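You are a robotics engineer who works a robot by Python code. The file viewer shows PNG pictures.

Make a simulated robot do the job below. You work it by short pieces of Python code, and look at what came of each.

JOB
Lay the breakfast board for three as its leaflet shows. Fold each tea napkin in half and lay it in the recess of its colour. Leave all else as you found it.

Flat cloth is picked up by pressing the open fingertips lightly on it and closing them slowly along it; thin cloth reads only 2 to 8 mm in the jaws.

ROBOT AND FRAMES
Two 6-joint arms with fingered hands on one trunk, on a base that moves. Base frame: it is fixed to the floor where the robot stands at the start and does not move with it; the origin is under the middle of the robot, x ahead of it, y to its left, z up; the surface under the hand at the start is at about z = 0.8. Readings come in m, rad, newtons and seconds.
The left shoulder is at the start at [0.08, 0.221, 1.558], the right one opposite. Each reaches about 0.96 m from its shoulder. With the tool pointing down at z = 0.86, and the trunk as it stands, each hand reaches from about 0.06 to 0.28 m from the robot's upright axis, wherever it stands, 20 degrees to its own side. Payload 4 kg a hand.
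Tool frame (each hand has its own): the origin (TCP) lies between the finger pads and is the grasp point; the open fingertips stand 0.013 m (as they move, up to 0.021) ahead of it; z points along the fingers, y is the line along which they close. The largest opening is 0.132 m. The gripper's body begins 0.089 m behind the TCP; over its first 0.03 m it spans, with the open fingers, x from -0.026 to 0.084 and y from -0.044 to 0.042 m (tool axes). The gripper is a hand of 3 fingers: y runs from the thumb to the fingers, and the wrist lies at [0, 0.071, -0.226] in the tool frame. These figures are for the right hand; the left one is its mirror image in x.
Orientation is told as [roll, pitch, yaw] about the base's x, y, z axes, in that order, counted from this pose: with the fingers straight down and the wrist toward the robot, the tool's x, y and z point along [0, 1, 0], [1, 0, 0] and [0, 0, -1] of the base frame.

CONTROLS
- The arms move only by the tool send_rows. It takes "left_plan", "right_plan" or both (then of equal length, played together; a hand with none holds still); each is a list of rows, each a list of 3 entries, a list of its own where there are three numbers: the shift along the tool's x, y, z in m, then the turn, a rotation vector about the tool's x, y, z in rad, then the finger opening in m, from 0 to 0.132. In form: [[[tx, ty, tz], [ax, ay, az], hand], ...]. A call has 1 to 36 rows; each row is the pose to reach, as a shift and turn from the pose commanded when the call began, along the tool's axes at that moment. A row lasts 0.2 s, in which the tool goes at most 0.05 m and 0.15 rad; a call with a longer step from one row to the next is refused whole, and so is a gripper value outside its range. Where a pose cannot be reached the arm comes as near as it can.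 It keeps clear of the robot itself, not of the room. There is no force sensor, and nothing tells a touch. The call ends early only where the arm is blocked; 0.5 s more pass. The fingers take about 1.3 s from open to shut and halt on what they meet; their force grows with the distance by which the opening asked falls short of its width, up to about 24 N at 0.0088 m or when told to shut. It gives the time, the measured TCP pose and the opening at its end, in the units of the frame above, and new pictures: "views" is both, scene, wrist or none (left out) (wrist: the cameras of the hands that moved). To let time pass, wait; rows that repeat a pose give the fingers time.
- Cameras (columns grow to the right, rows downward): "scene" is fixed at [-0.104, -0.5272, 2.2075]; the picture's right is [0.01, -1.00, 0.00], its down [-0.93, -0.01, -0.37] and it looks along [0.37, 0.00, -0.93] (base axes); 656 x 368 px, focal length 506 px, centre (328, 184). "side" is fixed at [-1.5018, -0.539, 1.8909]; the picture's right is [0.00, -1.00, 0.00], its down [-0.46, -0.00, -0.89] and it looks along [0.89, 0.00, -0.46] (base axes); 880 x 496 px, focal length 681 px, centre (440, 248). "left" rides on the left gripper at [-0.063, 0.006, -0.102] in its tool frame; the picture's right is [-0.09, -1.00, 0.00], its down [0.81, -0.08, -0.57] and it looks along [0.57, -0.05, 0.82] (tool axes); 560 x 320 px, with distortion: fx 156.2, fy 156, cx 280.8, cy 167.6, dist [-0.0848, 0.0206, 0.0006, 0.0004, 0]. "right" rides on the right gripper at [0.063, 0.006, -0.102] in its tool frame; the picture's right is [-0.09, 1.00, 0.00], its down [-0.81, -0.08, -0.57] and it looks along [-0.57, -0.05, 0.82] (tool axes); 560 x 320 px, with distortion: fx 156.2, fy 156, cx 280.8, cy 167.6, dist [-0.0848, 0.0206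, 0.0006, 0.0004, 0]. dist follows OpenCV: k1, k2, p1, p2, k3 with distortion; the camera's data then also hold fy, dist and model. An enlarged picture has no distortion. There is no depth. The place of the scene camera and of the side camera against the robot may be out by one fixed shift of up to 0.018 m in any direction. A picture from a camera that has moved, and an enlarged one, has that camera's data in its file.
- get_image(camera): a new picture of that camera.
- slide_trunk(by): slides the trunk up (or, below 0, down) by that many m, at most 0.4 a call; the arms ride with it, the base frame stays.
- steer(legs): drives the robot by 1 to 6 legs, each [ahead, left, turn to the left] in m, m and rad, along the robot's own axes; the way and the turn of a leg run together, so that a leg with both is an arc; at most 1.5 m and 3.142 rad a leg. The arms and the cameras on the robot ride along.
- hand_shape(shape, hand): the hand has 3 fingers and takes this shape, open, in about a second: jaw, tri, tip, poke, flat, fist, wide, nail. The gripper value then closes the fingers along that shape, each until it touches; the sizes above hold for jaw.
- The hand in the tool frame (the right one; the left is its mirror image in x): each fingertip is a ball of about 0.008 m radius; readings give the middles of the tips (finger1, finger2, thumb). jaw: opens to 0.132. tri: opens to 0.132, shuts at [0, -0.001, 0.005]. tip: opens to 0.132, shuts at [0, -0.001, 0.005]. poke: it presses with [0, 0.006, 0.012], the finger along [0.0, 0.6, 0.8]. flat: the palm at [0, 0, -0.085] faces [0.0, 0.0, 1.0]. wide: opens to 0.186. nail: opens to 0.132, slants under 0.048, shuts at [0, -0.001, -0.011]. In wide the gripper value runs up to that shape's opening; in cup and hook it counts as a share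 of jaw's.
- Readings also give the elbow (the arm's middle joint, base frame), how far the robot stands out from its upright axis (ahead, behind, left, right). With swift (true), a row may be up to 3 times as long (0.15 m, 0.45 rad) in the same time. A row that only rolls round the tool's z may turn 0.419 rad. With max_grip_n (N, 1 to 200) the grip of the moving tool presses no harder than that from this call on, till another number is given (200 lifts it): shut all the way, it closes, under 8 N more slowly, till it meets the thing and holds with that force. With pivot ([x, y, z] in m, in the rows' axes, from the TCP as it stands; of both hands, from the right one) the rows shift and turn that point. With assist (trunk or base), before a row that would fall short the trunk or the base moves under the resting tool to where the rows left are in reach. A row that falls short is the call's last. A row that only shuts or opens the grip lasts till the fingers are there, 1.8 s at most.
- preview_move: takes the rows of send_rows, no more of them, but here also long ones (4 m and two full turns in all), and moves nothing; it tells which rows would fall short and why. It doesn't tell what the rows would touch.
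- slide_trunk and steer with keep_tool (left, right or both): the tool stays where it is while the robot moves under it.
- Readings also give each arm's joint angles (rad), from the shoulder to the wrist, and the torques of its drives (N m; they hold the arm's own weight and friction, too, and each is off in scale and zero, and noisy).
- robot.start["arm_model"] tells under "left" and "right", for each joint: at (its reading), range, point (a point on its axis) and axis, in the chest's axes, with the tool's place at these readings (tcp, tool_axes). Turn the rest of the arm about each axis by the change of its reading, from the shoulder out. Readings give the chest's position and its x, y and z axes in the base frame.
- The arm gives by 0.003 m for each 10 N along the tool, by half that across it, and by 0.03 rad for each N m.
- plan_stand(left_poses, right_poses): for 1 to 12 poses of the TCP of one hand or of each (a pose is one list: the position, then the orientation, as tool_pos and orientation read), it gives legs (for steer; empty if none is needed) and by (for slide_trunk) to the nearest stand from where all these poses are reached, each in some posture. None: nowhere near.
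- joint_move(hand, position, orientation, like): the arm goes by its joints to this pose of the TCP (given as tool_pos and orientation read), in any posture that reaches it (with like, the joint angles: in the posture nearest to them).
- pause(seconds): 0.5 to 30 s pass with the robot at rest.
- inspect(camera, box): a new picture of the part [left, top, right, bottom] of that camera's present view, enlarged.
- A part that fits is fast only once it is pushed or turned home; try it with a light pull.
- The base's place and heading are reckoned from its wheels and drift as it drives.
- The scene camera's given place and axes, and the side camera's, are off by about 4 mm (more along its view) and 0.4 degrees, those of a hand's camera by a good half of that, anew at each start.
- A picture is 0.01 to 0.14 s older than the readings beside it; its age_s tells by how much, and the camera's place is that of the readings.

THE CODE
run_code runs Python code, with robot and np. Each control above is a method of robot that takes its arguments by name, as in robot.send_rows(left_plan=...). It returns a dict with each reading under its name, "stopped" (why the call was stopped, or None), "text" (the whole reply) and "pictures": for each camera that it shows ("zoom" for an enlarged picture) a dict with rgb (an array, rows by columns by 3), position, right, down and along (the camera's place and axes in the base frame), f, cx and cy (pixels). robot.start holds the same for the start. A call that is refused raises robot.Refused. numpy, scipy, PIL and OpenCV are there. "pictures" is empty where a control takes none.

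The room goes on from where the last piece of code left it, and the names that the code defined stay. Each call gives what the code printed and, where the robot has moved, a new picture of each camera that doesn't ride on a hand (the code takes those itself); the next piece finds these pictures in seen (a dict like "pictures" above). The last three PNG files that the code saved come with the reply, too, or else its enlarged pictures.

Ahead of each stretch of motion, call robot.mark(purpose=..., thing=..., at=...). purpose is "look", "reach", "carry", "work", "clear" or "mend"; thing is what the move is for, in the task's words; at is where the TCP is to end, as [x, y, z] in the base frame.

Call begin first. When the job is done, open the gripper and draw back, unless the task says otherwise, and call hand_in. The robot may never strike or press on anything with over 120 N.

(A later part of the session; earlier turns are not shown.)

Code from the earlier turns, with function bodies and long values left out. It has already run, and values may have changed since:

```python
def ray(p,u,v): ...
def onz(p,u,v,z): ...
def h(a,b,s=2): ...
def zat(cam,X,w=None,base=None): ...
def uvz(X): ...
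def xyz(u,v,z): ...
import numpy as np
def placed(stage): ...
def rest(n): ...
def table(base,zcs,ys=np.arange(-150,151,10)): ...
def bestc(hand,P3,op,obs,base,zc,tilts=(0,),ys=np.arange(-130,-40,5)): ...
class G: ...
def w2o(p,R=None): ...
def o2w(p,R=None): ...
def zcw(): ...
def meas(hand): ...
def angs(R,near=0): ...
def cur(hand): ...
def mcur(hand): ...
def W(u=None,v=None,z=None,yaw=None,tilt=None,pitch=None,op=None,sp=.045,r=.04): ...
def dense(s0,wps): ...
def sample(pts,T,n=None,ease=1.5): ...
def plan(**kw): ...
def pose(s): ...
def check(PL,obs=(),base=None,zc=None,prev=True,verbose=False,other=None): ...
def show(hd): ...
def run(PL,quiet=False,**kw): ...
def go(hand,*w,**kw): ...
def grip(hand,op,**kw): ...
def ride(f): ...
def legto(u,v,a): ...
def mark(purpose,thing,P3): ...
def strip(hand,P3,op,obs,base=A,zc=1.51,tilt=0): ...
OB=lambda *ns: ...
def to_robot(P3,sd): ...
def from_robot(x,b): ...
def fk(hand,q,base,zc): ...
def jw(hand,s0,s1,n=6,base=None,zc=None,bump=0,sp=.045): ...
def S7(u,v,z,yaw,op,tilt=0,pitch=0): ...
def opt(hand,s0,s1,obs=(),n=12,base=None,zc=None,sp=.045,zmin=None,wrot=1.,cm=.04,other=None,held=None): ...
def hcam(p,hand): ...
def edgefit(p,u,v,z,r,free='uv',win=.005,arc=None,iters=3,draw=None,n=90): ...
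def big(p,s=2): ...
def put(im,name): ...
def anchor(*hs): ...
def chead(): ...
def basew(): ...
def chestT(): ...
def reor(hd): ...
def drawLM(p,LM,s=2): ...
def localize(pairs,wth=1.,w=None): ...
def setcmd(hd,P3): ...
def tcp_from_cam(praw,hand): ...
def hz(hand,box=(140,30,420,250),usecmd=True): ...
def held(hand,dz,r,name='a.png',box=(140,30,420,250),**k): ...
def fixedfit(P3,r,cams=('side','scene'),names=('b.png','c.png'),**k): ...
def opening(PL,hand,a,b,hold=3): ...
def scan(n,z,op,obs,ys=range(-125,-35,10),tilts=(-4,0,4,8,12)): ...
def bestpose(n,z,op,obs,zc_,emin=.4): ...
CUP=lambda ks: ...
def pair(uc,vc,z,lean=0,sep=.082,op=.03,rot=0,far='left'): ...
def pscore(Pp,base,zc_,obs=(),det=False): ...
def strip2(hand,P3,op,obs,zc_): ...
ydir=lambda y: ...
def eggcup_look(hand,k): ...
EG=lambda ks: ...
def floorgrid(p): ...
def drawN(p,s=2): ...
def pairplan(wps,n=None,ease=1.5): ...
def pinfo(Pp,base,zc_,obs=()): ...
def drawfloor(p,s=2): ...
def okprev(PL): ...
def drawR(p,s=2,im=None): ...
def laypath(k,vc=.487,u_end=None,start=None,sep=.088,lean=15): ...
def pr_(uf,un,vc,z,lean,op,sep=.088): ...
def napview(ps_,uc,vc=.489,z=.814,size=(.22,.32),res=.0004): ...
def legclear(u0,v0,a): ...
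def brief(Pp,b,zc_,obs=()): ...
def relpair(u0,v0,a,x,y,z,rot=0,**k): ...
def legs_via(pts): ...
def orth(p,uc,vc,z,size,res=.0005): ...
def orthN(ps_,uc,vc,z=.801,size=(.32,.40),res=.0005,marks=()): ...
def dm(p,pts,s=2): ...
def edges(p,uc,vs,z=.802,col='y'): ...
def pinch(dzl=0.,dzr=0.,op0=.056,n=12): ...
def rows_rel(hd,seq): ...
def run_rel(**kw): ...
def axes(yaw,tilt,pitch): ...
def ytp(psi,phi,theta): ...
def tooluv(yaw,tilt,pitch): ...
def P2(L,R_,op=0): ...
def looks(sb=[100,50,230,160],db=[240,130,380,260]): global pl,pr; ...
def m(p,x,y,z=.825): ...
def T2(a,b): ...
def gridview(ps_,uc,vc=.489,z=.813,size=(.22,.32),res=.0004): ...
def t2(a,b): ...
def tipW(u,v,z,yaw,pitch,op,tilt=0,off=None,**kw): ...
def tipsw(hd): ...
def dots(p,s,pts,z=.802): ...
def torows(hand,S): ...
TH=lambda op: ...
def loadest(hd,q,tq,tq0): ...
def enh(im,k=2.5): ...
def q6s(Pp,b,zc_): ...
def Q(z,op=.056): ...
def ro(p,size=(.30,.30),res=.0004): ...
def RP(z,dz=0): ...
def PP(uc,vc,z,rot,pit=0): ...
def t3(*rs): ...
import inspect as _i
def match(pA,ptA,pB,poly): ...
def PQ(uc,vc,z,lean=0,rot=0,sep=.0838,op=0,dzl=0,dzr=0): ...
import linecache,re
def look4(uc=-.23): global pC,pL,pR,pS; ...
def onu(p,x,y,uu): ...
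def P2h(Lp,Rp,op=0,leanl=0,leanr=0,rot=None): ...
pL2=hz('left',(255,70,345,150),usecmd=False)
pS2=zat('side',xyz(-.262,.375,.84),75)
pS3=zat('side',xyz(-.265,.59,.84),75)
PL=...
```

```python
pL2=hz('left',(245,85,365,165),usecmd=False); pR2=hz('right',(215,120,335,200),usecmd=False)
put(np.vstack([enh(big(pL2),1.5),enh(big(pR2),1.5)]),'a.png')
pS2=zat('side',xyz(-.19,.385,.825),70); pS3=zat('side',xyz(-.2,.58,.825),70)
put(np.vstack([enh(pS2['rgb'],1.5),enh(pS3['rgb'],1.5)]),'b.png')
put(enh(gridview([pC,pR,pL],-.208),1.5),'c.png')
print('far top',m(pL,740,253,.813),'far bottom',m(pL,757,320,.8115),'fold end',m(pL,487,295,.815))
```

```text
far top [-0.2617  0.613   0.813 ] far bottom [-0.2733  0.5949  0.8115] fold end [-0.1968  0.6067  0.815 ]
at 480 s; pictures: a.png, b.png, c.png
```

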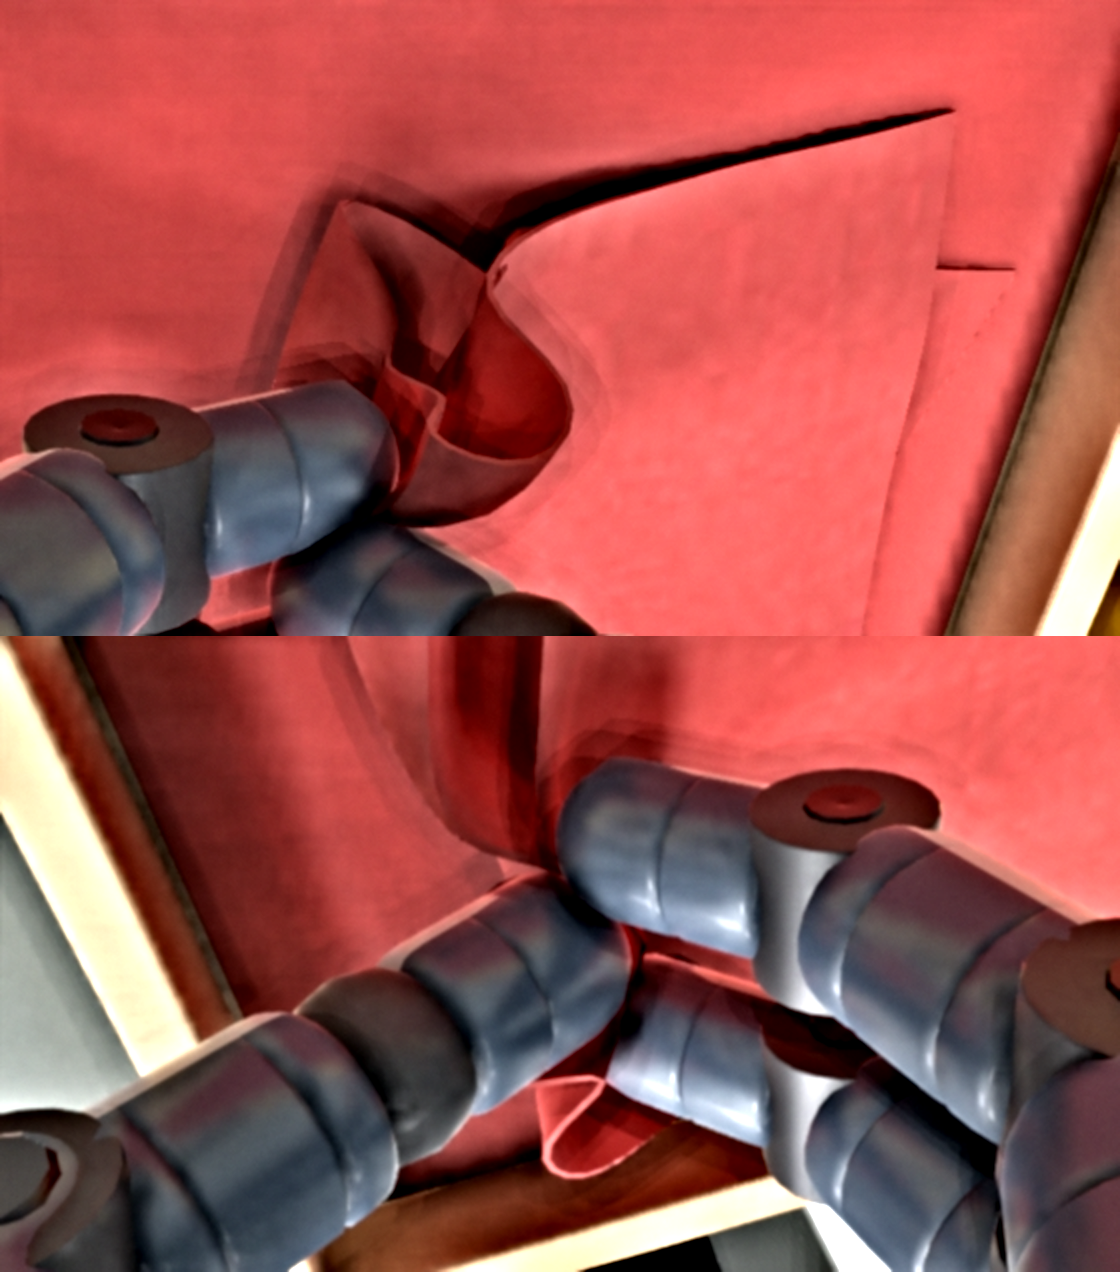

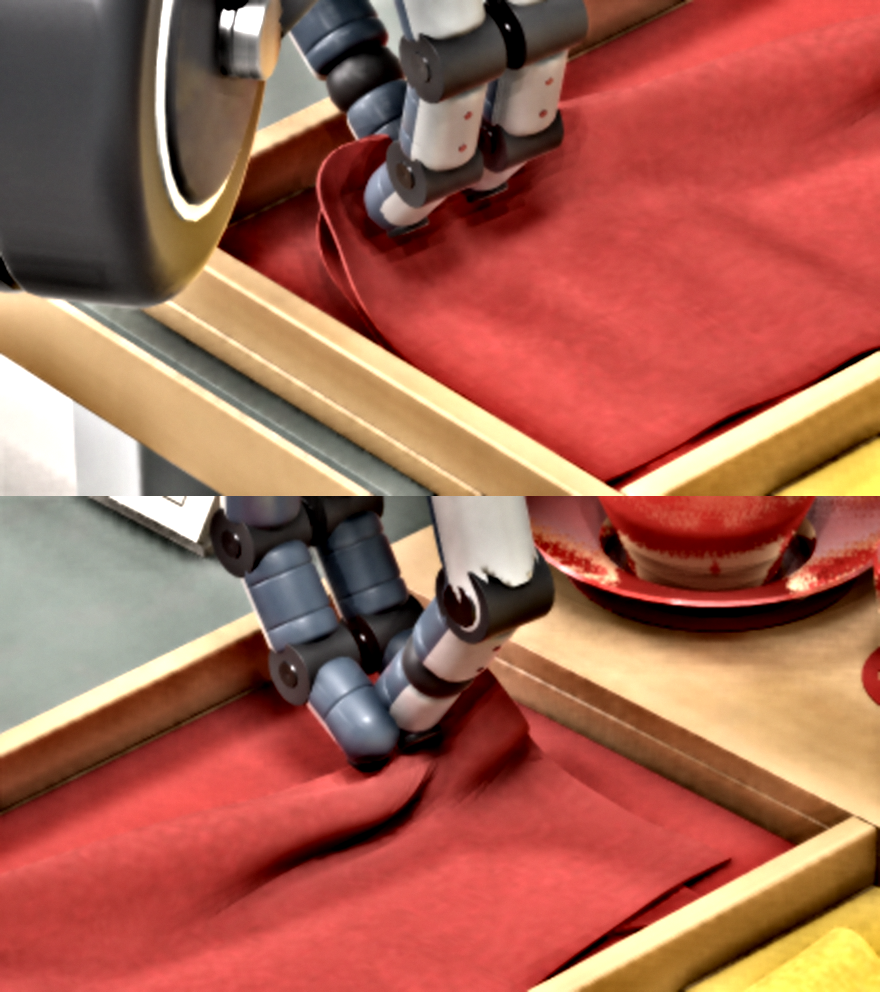

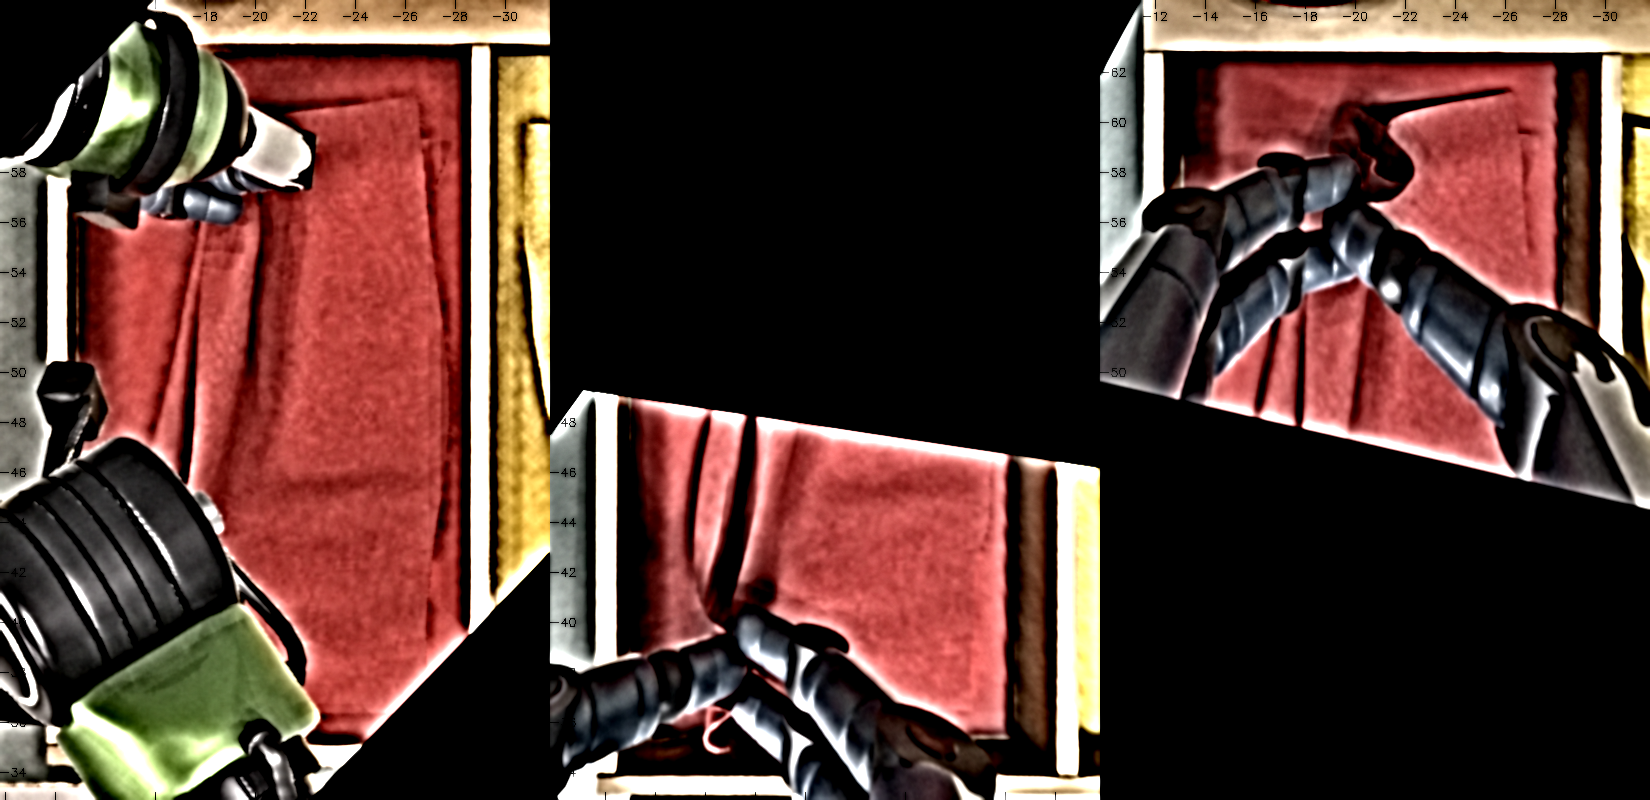

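```python
print([TH(o) for o in (0,.008,.02,.03)])
Ls=[(-.195,.5755,.8325,85,0,8,0),(-.190,.576,.828,87,0,5,0),(-.186,.577,.8235,89,0,2,0),(-.185,.577,.822,90,0,0,0),
    (-.181,.577,.822,90,0,0,.005),(-.178,.577,.8215,90,0,0,.009),(-.176,.577,.8215,90,0,0,.013),(-.174,.577,.8215,90,0,0,.017),(-.172,.577,.8215,90,0,0,.021),(-.1705,.577,.8215,90,0,0,.024),(-.1705,.577,.822,90,0,0,.024),
    (-.171,.577,.829,90,0,0,.028),(-.172,.577,.840,90,0,0,.036),(-.175,.576,.858,90,0,0,.045),(-.182,.574,.882,90,0,0,.045),(-.19,.572,.90,90,0,0,.045)]
Rs=[(-.170,.397,.833,-95,0,-11,0),(-.168,.397,.830,-94,0,-9,0),(-.167,.397,.827,-93,0,-6,0),(-.167,.397,.825,-92,0,-4,0),
    (-.167,.397,.825,-92,0,-3,0),(-.167,.397,.825,-92,0,-3,.008),(-.167,.397,.8245,-92,0,-3,.011),(-.168,.397,.8245,-92,0,-3,.0145),(-.168,.397,.8245,-92,0,-3,.018),(-.168,.397,.8245,-92,0,-3,.018),(-.168,.397,.825,-92,0,-3,.018),
    (-.168,.397,.831,-92,0,-2,.024),(-.169,.397,.842,-92,0,-1,.034),(-.173,.397,.860,-91,0,0,.045),(-.181,.398,.883,-90,0,0,.045),(-.19,.40,.90,-90,0,0,.045)]
PL={'left':np.array(Ls,float),'right':np.array(Rs,float)}
assert okprev(PL)
A={k:v[:11] for k,v in PL.items()}; B={k:v[11:] for k,v in PL.items()}
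mark('work','red tea napkin',(-.17,.487,.823))
run(A)
print(tipsw('left'),tipsw('right'))
look4(-.2)
```

```text
[[0, -0.009, 0.004], [0, -0.013, 0.004], [0, -0.019, 0.004], [0, -0.024, 0.004]]
left 16 rows {'wall': (307, 3), 'leaf': (86, 10), 'table': (75, 1), 'col': (109, 16), 'obj': (26, 6)} jm [1.49 1.46 1.06 2.02 0.57 1.07] |q6|min 1.26 dq 0.07
right 16 rows {'wall': (484, 16), 'leaf': (209, 2), 'table': (85, 8), 'col': (40, 16), 'obj': (181, 8)} jm [1.3  0.97 0.6  2.22 0.51 0.81] |q6|min 1.27 dq 0.08
arm-arm 25 mm row 16
preview: every row is in reach
left meas [-0.1696  0.5756  0.8251 90.1019  0.1146  0.3438  0.0262] err [ 0.0009 -0.0014  0.0031  0.1019  0.1146  0.3438] 
   tips [[-0.0114, 0.0204, 0.0048], [0.012, 0.02, 0.0048], [-0.0003, -0.0269, 0.0053]] q [-0.33, 0.325, 0.0, 1.138, 0.696, -1.279, 1.752] zc 1.4682
right meas [ -0.1668   0.3945   0.8249 -91.4886  -0.4005  -2.9795   0.0176] err [ 0.0012 -0.0025 -0.0001  0.5114 -0.4005  0.0205] 
   tips [[0.0126, 0.016, 0.0052], [-0.0122, 0.0162, 0.0048], [-0.0003, -0.0185, 0.0041]] q [-0.496, -0.15, 0.0, 1.723, 0.579, -1.267, 2.009] zc 1.4682
[[-0.1492  0.5869  0.8202]
 [-0.1497  0.5635  0.8202]
 [-0.1966  0.5759  0.82  ]] [[-0.1834  0.4066  0.8205]
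 [-0.1829  0.3818  0.821 ]
 [-0.1485  0.3946  0.8198]]
at 484 s; pictures: scene, side, a.png, b.png, c.png
```

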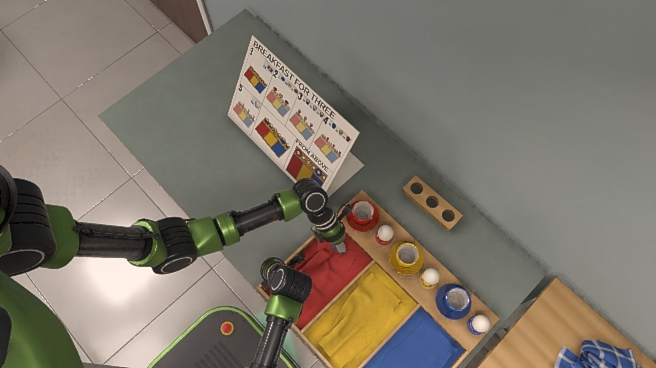

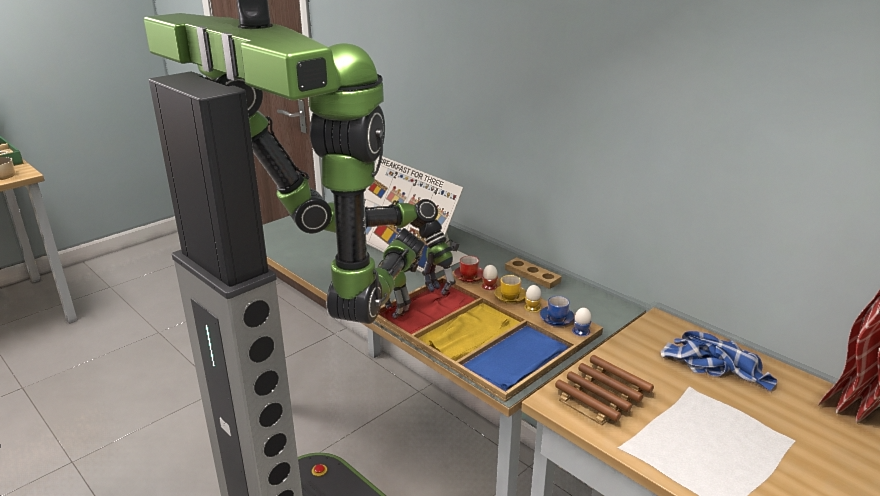

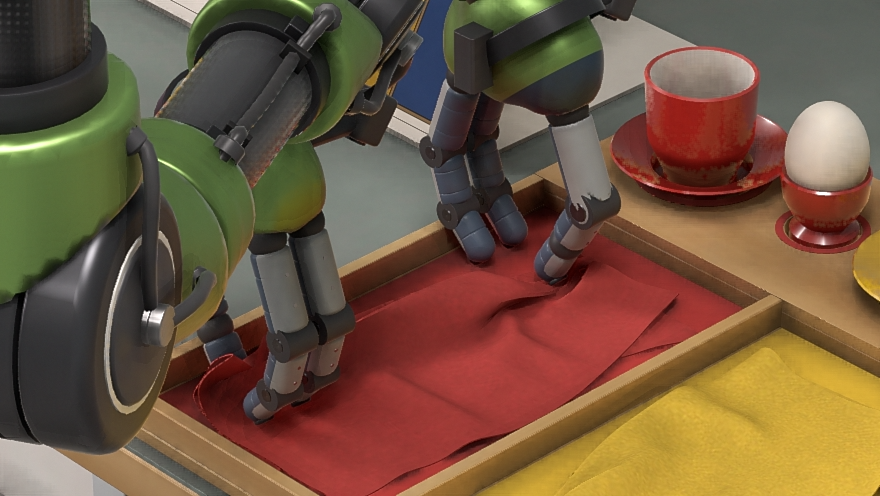

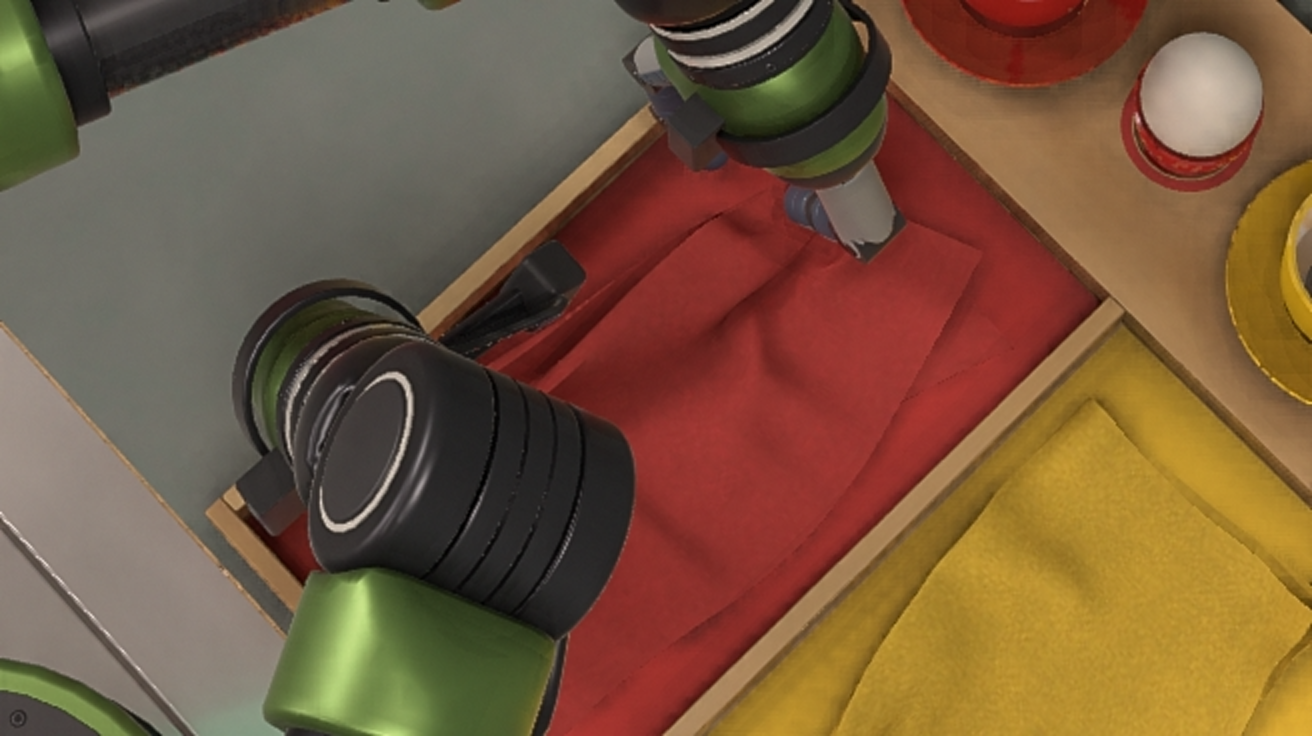

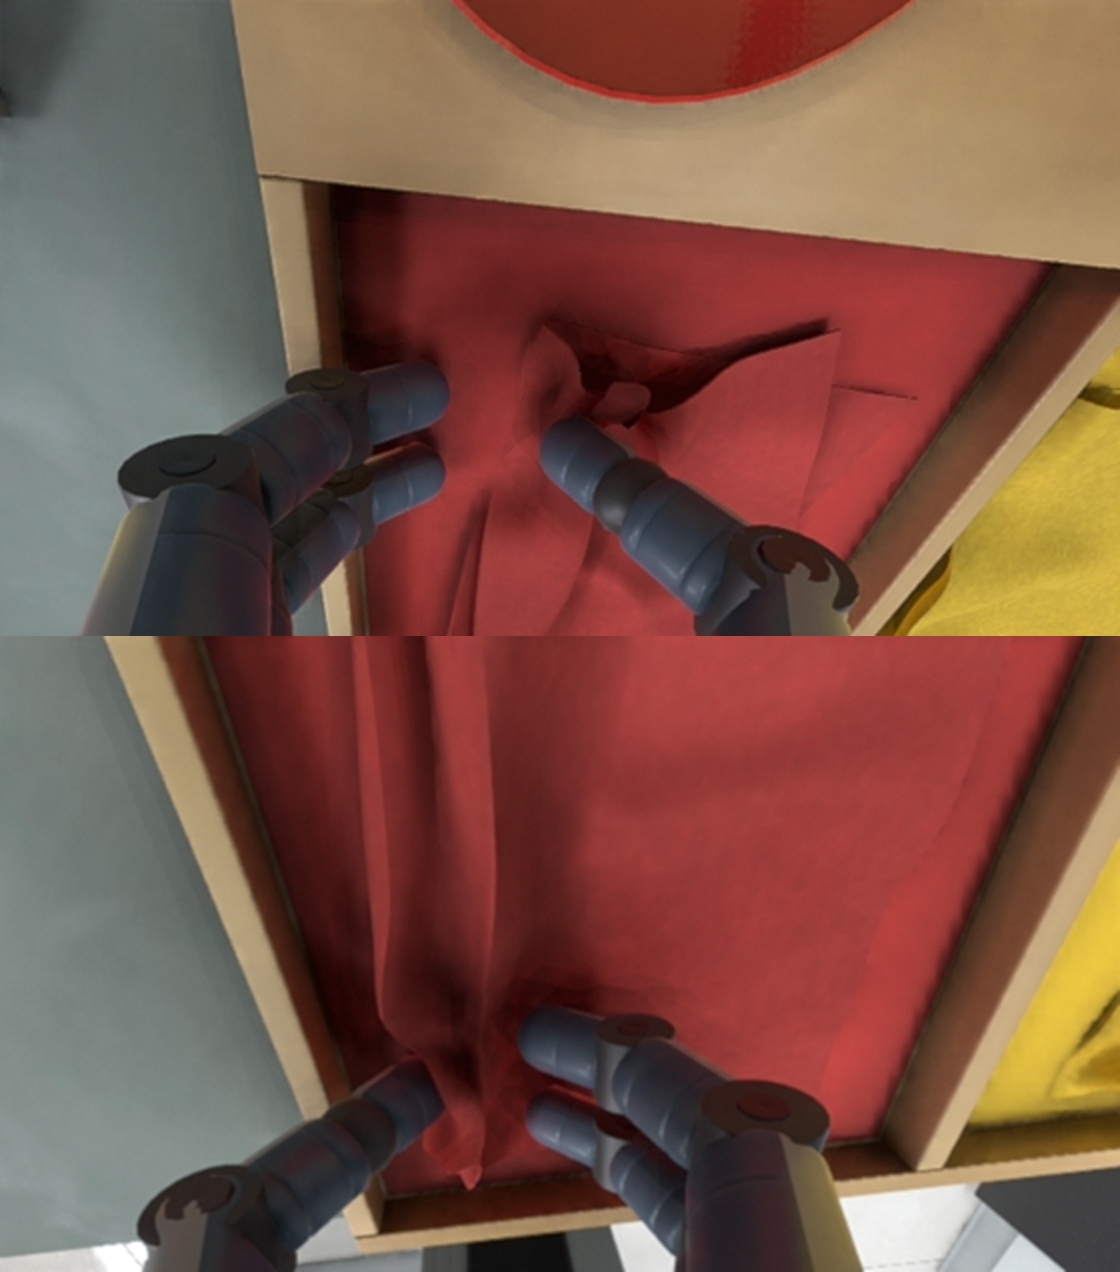

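```python
mark('clear','red tea napkin',(-.19,.486,.90))
run(B)
look4(-.2)
put(np.vstack([enh(big(hz('left',(230,60,400,170),usecmd=False)),1.2),enh(big(hz('right',(190,50,400,186),usecmd=False)),1.2)]),'c.png')
```

```text
left meas [-0.186   0.569   0.8998 90.0455  0.2292 -0.0573  0.0446] err [ 0.004  -0.003  -0.0002  0.0455  0.2292 -0.0573] 
   tips [[-0.0117, 0.0305, 0.0044], [0.0118, 0.03, 0.0061], [-0.0003, -0.0324, 0.0037]] q [-0.368, 0.307, 0.0, 1.389, 0.653, -1.442, 1.932] zc 1.4681
right meas [ -0.1894   0.4001   0.8996 -89.4048  -0.2865   0.0573   0.0444] err [ 0.0006  0.0001 -0.0004  0.5952 -0.2865  0.0573] 
   tips [[0.0117, 0.031, 0.0056], [-0.0114, 0.0302, 0.0052], [-0.0001, -0.032, 0.0039]] q [-0.393, -0.178, 0.0, 1.958, 0.642, -1.494, 2.004] zc 1.4681
at 485 s; pictures: scene, side, a.png, b.png, c.png
```

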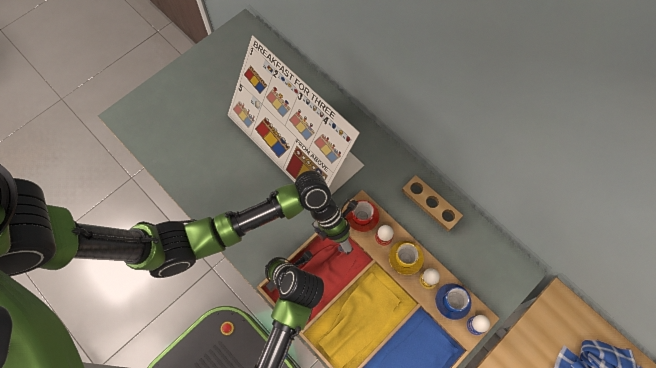

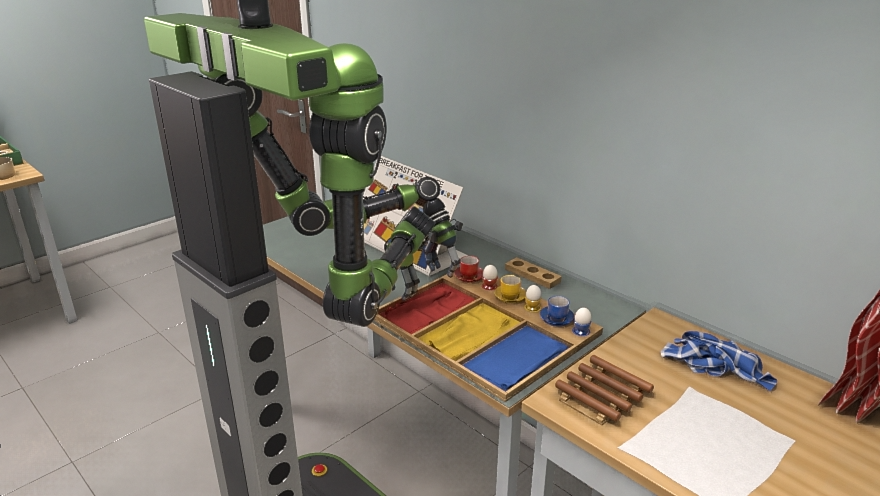

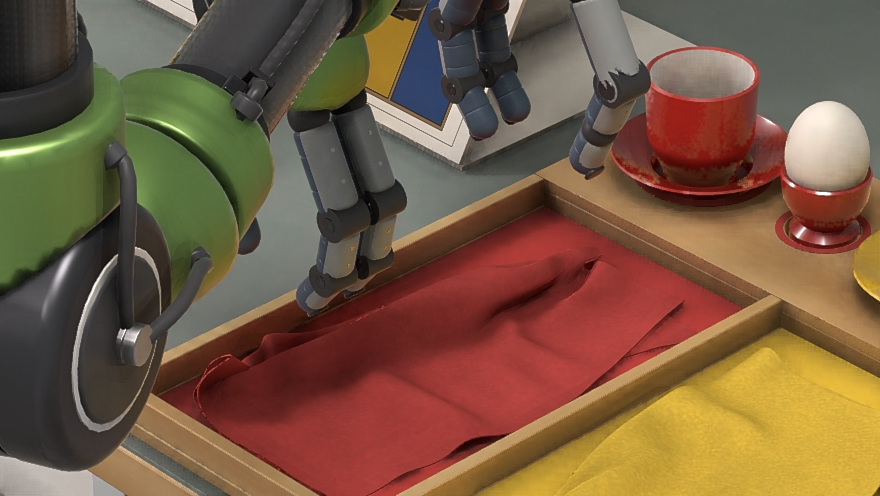

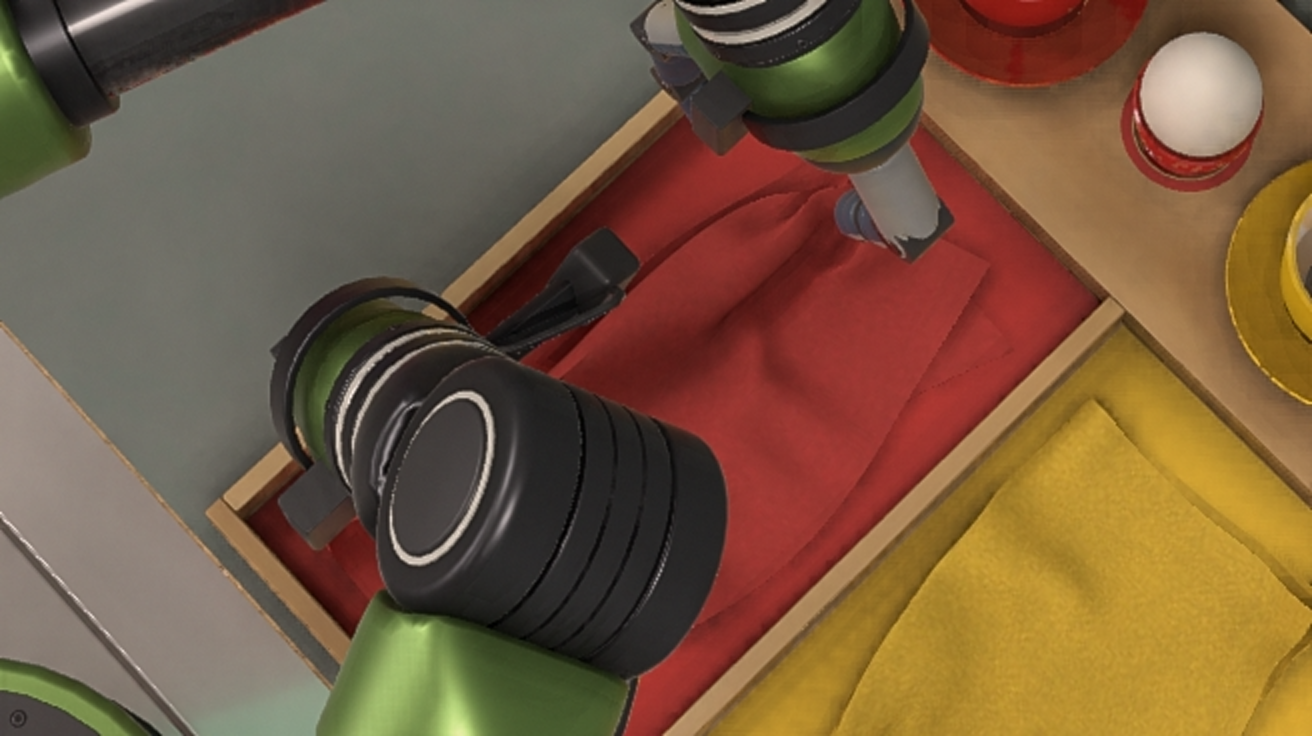

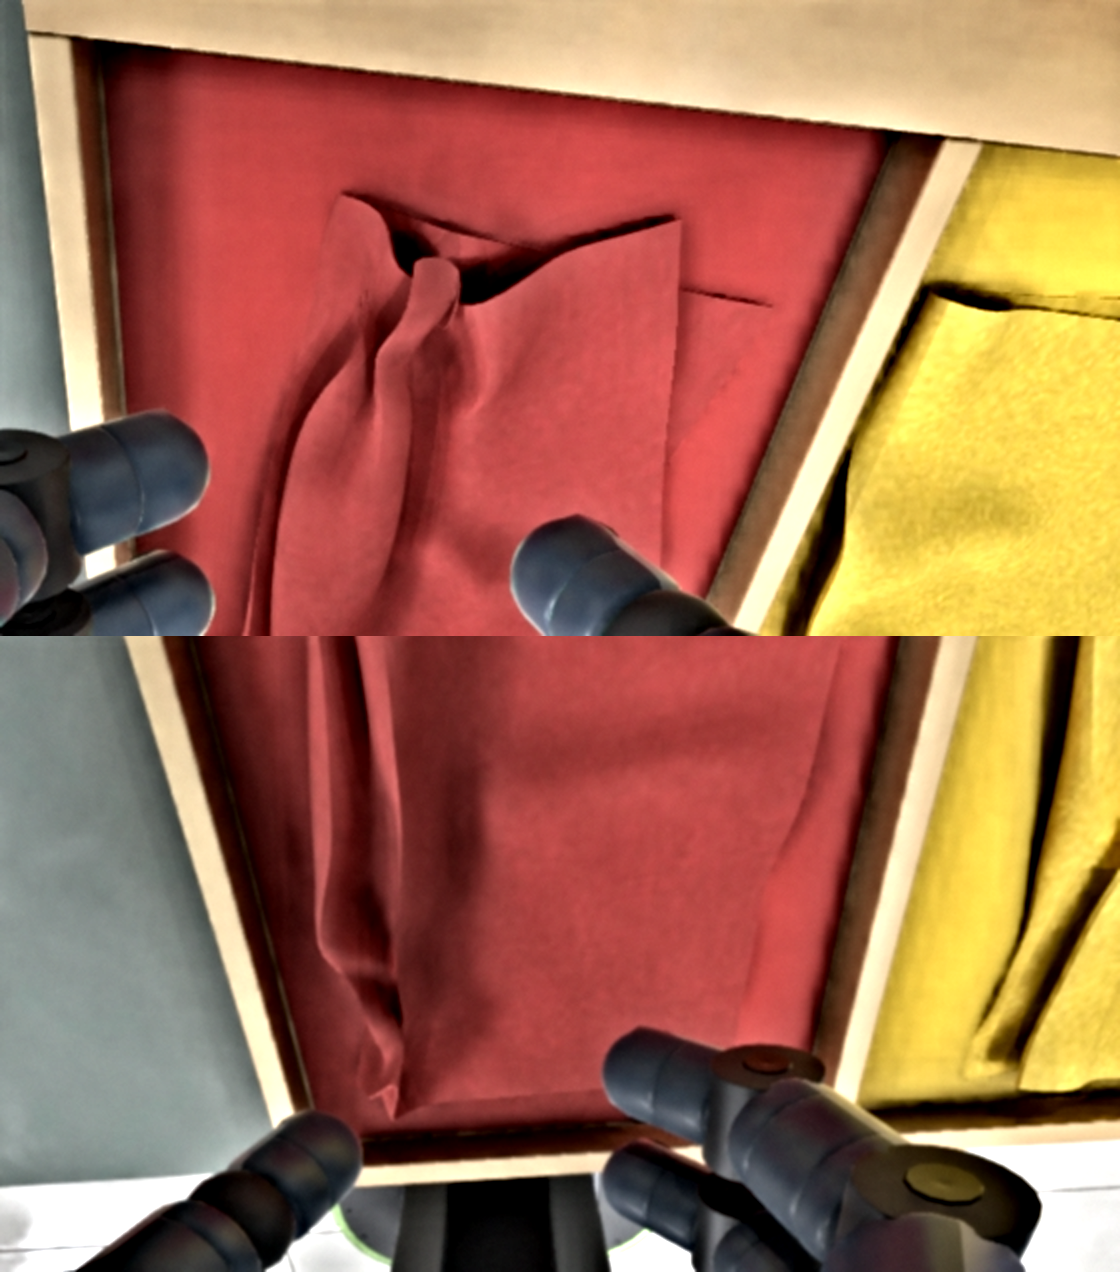

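```python
qL=hz('left',(215,60,405,175),usecmd=False); qR=hz('right',(190,40,400,186),usecmd=False); qL0=hz('left',(160,60,440,260),usecmd=False)
put(enh(gridview([pC,qR,qL0],-.208),1.0),'a.png')
pS2=zat('side',xyz(-.19,.40,.825),75); pS3=zat('side',xyz(-.21,.565,.825),75)
put(np.vstack([enh(pS2['rgb'],1.5),enh(pS3['rgb'],1.5)]),'b.png')
qL2=hz('left',(255,80,335,135),usecmd=False); qR2=hz('right',(230,125,320,185),usecmd=False)
put(np.vstack([enh(big(qL2),1.2),enh(big(qR2),1.2)]),'c.png')
```

```text
at 485 s; pictures: a.png, b.png, c.png
```

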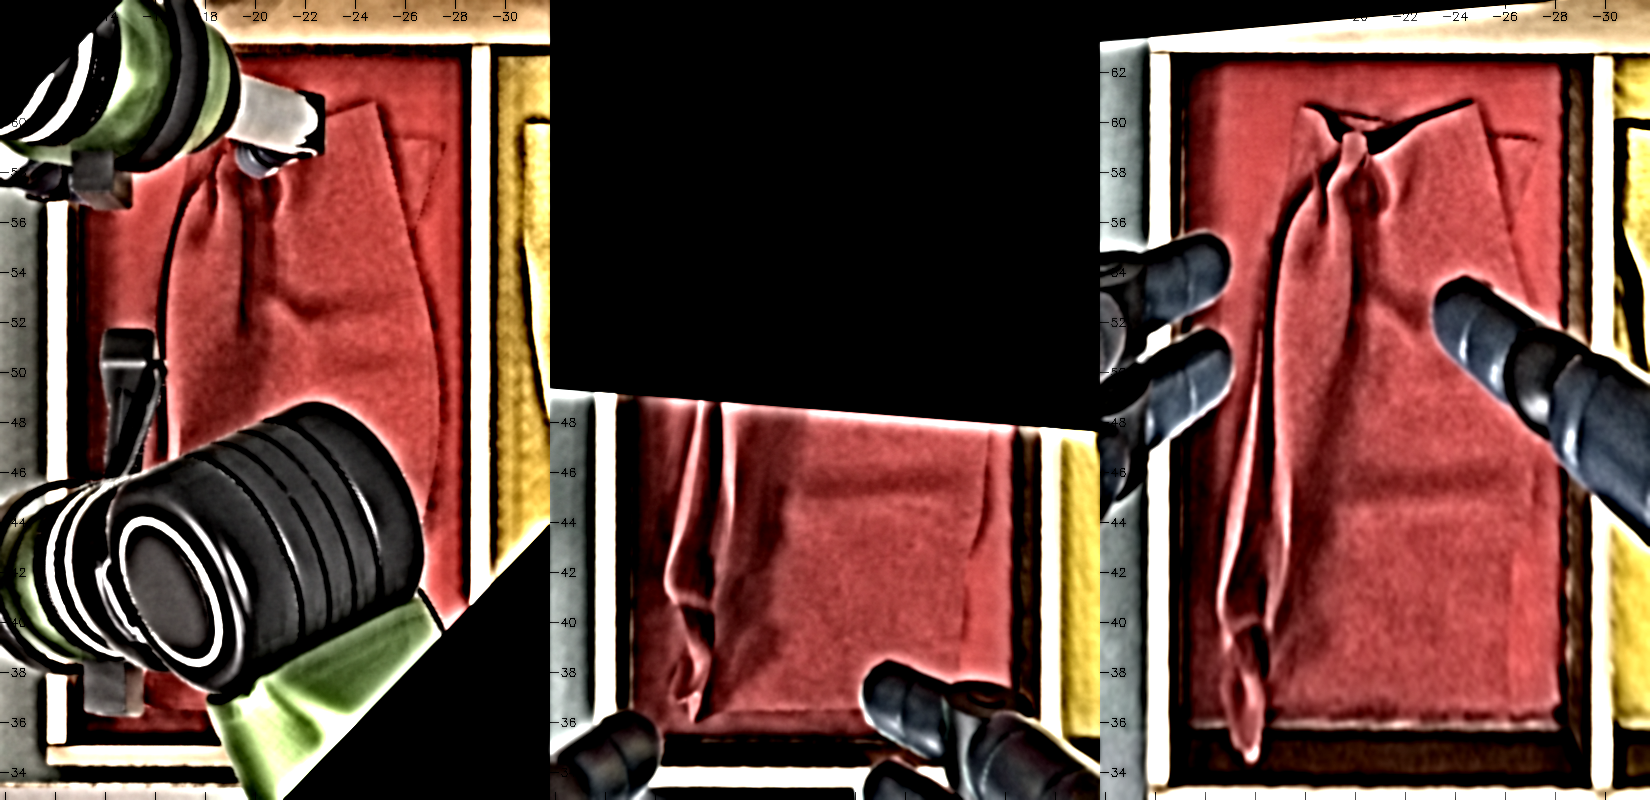

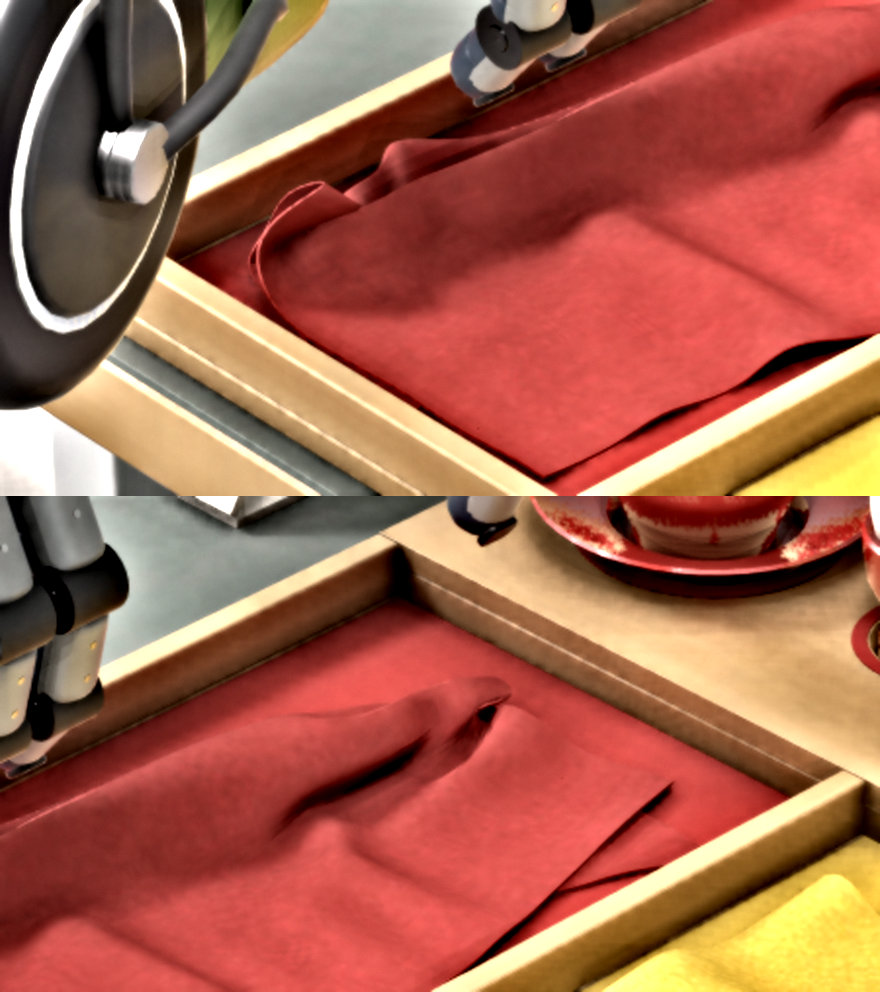

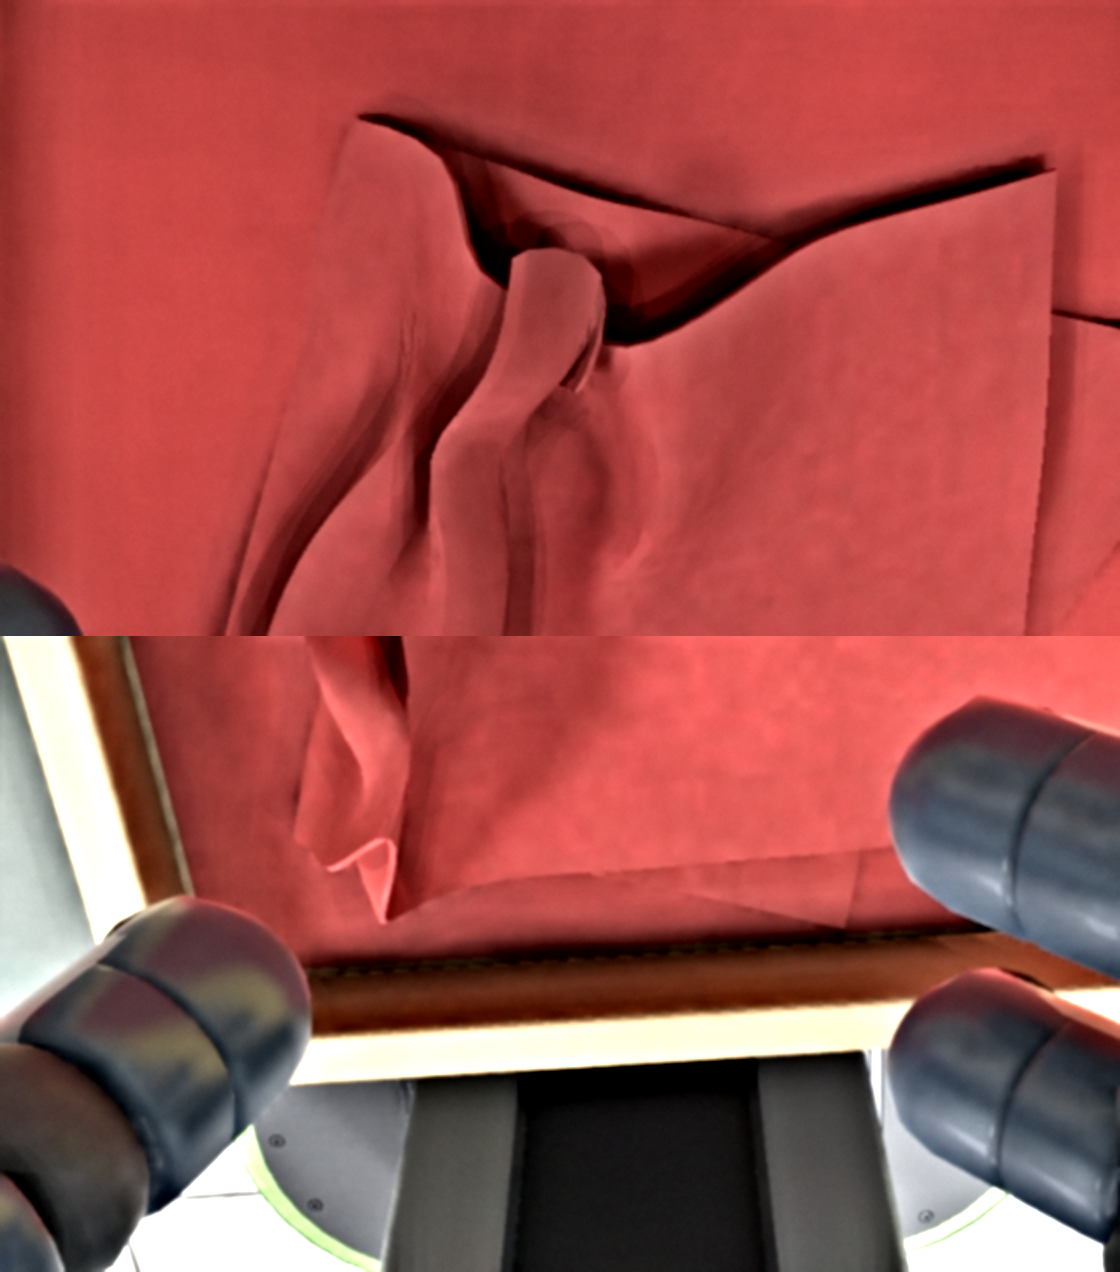

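```python
print('bottom near',m(qR2,845,927-636,.8115),'top near',uvz(onz(pS2,547,474,.8125)))
print('top far',m(qL2,1055,169,.814),t3(ray(qL2,*h(1055,169)),ray(pS3,673,782-496)),'fold far',m(qL2,358,117,.814),'cross',m(qL2,790,243,.8125),m(qL2,1053,313,.8115))
print('pleat',t3(ray(qL2,*h(560,250)),ray(pS3,500,682-496)),'ridge near',t3(ray(qR2,*h(386,920-636)),ray(pS2,253,262)))
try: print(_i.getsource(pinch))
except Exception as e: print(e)
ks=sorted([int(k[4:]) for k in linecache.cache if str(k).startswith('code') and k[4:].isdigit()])
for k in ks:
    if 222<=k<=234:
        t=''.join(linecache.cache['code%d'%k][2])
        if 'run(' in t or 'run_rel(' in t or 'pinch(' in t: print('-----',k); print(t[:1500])
```

```text
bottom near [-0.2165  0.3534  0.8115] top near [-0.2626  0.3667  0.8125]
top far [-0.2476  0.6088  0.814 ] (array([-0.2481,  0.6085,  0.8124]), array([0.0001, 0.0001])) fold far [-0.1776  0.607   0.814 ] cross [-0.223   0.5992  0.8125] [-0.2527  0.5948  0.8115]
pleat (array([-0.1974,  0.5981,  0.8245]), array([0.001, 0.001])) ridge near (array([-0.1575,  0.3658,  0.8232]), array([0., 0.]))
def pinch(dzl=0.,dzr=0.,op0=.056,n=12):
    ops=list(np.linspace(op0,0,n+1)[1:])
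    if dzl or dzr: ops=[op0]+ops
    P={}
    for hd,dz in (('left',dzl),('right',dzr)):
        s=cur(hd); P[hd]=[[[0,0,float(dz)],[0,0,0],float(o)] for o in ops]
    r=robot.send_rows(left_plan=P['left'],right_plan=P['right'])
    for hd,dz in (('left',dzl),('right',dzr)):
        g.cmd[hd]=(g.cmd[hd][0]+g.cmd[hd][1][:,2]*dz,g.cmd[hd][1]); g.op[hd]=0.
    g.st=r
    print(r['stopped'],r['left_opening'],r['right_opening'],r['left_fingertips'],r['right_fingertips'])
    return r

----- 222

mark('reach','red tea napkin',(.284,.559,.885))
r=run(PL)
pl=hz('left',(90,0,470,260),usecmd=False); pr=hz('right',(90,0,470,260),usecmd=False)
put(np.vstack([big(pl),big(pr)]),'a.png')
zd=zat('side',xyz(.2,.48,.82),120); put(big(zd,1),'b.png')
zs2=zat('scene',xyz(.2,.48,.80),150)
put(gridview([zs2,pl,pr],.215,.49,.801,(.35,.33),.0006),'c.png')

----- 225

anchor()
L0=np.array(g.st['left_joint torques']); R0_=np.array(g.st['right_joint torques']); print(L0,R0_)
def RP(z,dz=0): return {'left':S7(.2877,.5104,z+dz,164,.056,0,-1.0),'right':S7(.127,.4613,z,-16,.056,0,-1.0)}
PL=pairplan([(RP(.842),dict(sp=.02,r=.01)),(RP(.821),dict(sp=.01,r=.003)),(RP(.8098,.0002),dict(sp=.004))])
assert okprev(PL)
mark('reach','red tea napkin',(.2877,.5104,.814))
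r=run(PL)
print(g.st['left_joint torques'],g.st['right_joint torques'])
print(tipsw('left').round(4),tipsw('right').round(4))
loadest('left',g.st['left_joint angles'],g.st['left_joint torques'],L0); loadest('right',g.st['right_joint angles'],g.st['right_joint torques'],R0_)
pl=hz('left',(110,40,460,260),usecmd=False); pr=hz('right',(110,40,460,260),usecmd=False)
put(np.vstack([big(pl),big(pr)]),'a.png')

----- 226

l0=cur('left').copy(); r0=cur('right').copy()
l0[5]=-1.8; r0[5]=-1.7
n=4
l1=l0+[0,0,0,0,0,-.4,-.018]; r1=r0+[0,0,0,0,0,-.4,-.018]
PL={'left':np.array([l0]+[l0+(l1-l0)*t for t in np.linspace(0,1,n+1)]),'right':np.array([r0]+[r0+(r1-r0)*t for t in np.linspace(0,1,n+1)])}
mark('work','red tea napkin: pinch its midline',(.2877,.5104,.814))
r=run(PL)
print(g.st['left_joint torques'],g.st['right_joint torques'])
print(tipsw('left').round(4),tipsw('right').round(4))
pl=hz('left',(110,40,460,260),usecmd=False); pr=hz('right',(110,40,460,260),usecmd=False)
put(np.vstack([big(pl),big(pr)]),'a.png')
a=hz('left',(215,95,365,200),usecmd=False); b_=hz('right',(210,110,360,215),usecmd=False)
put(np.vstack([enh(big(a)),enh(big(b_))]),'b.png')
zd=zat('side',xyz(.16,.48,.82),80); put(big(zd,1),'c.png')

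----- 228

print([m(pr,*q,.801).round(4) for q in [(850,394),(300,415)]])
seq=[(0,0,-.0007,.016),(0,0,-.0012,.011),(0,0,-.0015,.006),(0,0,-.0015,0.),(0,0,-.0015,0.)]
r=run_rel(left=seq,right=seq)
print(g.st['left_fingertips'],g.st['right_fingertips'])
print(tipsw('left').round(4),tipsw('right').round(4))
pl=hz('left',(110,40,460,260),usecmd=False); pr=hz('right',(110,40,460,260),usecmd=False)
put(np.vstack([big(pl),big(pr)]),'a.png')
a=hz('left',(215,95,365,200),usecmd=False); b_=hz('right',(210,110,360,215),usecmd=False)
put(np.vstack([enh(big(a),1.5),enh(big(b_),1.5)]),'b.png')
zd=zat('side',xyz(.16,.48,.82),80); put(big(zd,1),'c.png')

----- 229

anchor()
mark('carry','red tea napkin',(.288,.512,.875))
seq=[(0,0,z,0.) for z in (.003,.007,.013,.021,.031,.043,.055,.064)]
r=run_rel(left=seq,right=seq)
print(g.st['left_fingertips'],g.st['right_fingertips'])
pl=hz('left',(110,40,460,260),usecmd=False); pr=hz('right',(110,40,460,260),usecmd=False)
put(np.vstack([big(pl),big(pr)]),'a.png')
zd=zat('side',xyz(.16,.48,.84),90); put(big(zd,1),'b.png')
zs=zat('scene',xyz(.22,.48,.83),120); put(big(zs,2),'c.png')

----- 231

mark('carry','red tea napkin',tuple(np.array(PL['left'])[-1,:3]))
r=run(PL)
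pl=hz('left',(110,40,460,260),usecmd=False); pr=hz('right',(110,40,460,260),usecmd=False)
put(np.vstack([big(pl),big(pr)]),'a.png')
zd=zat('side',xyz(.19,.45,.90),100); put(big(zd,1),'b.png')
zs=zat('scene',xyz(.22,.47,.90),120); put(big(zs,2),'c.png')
at 485 s; pictures: none, as the robot has not moved
```

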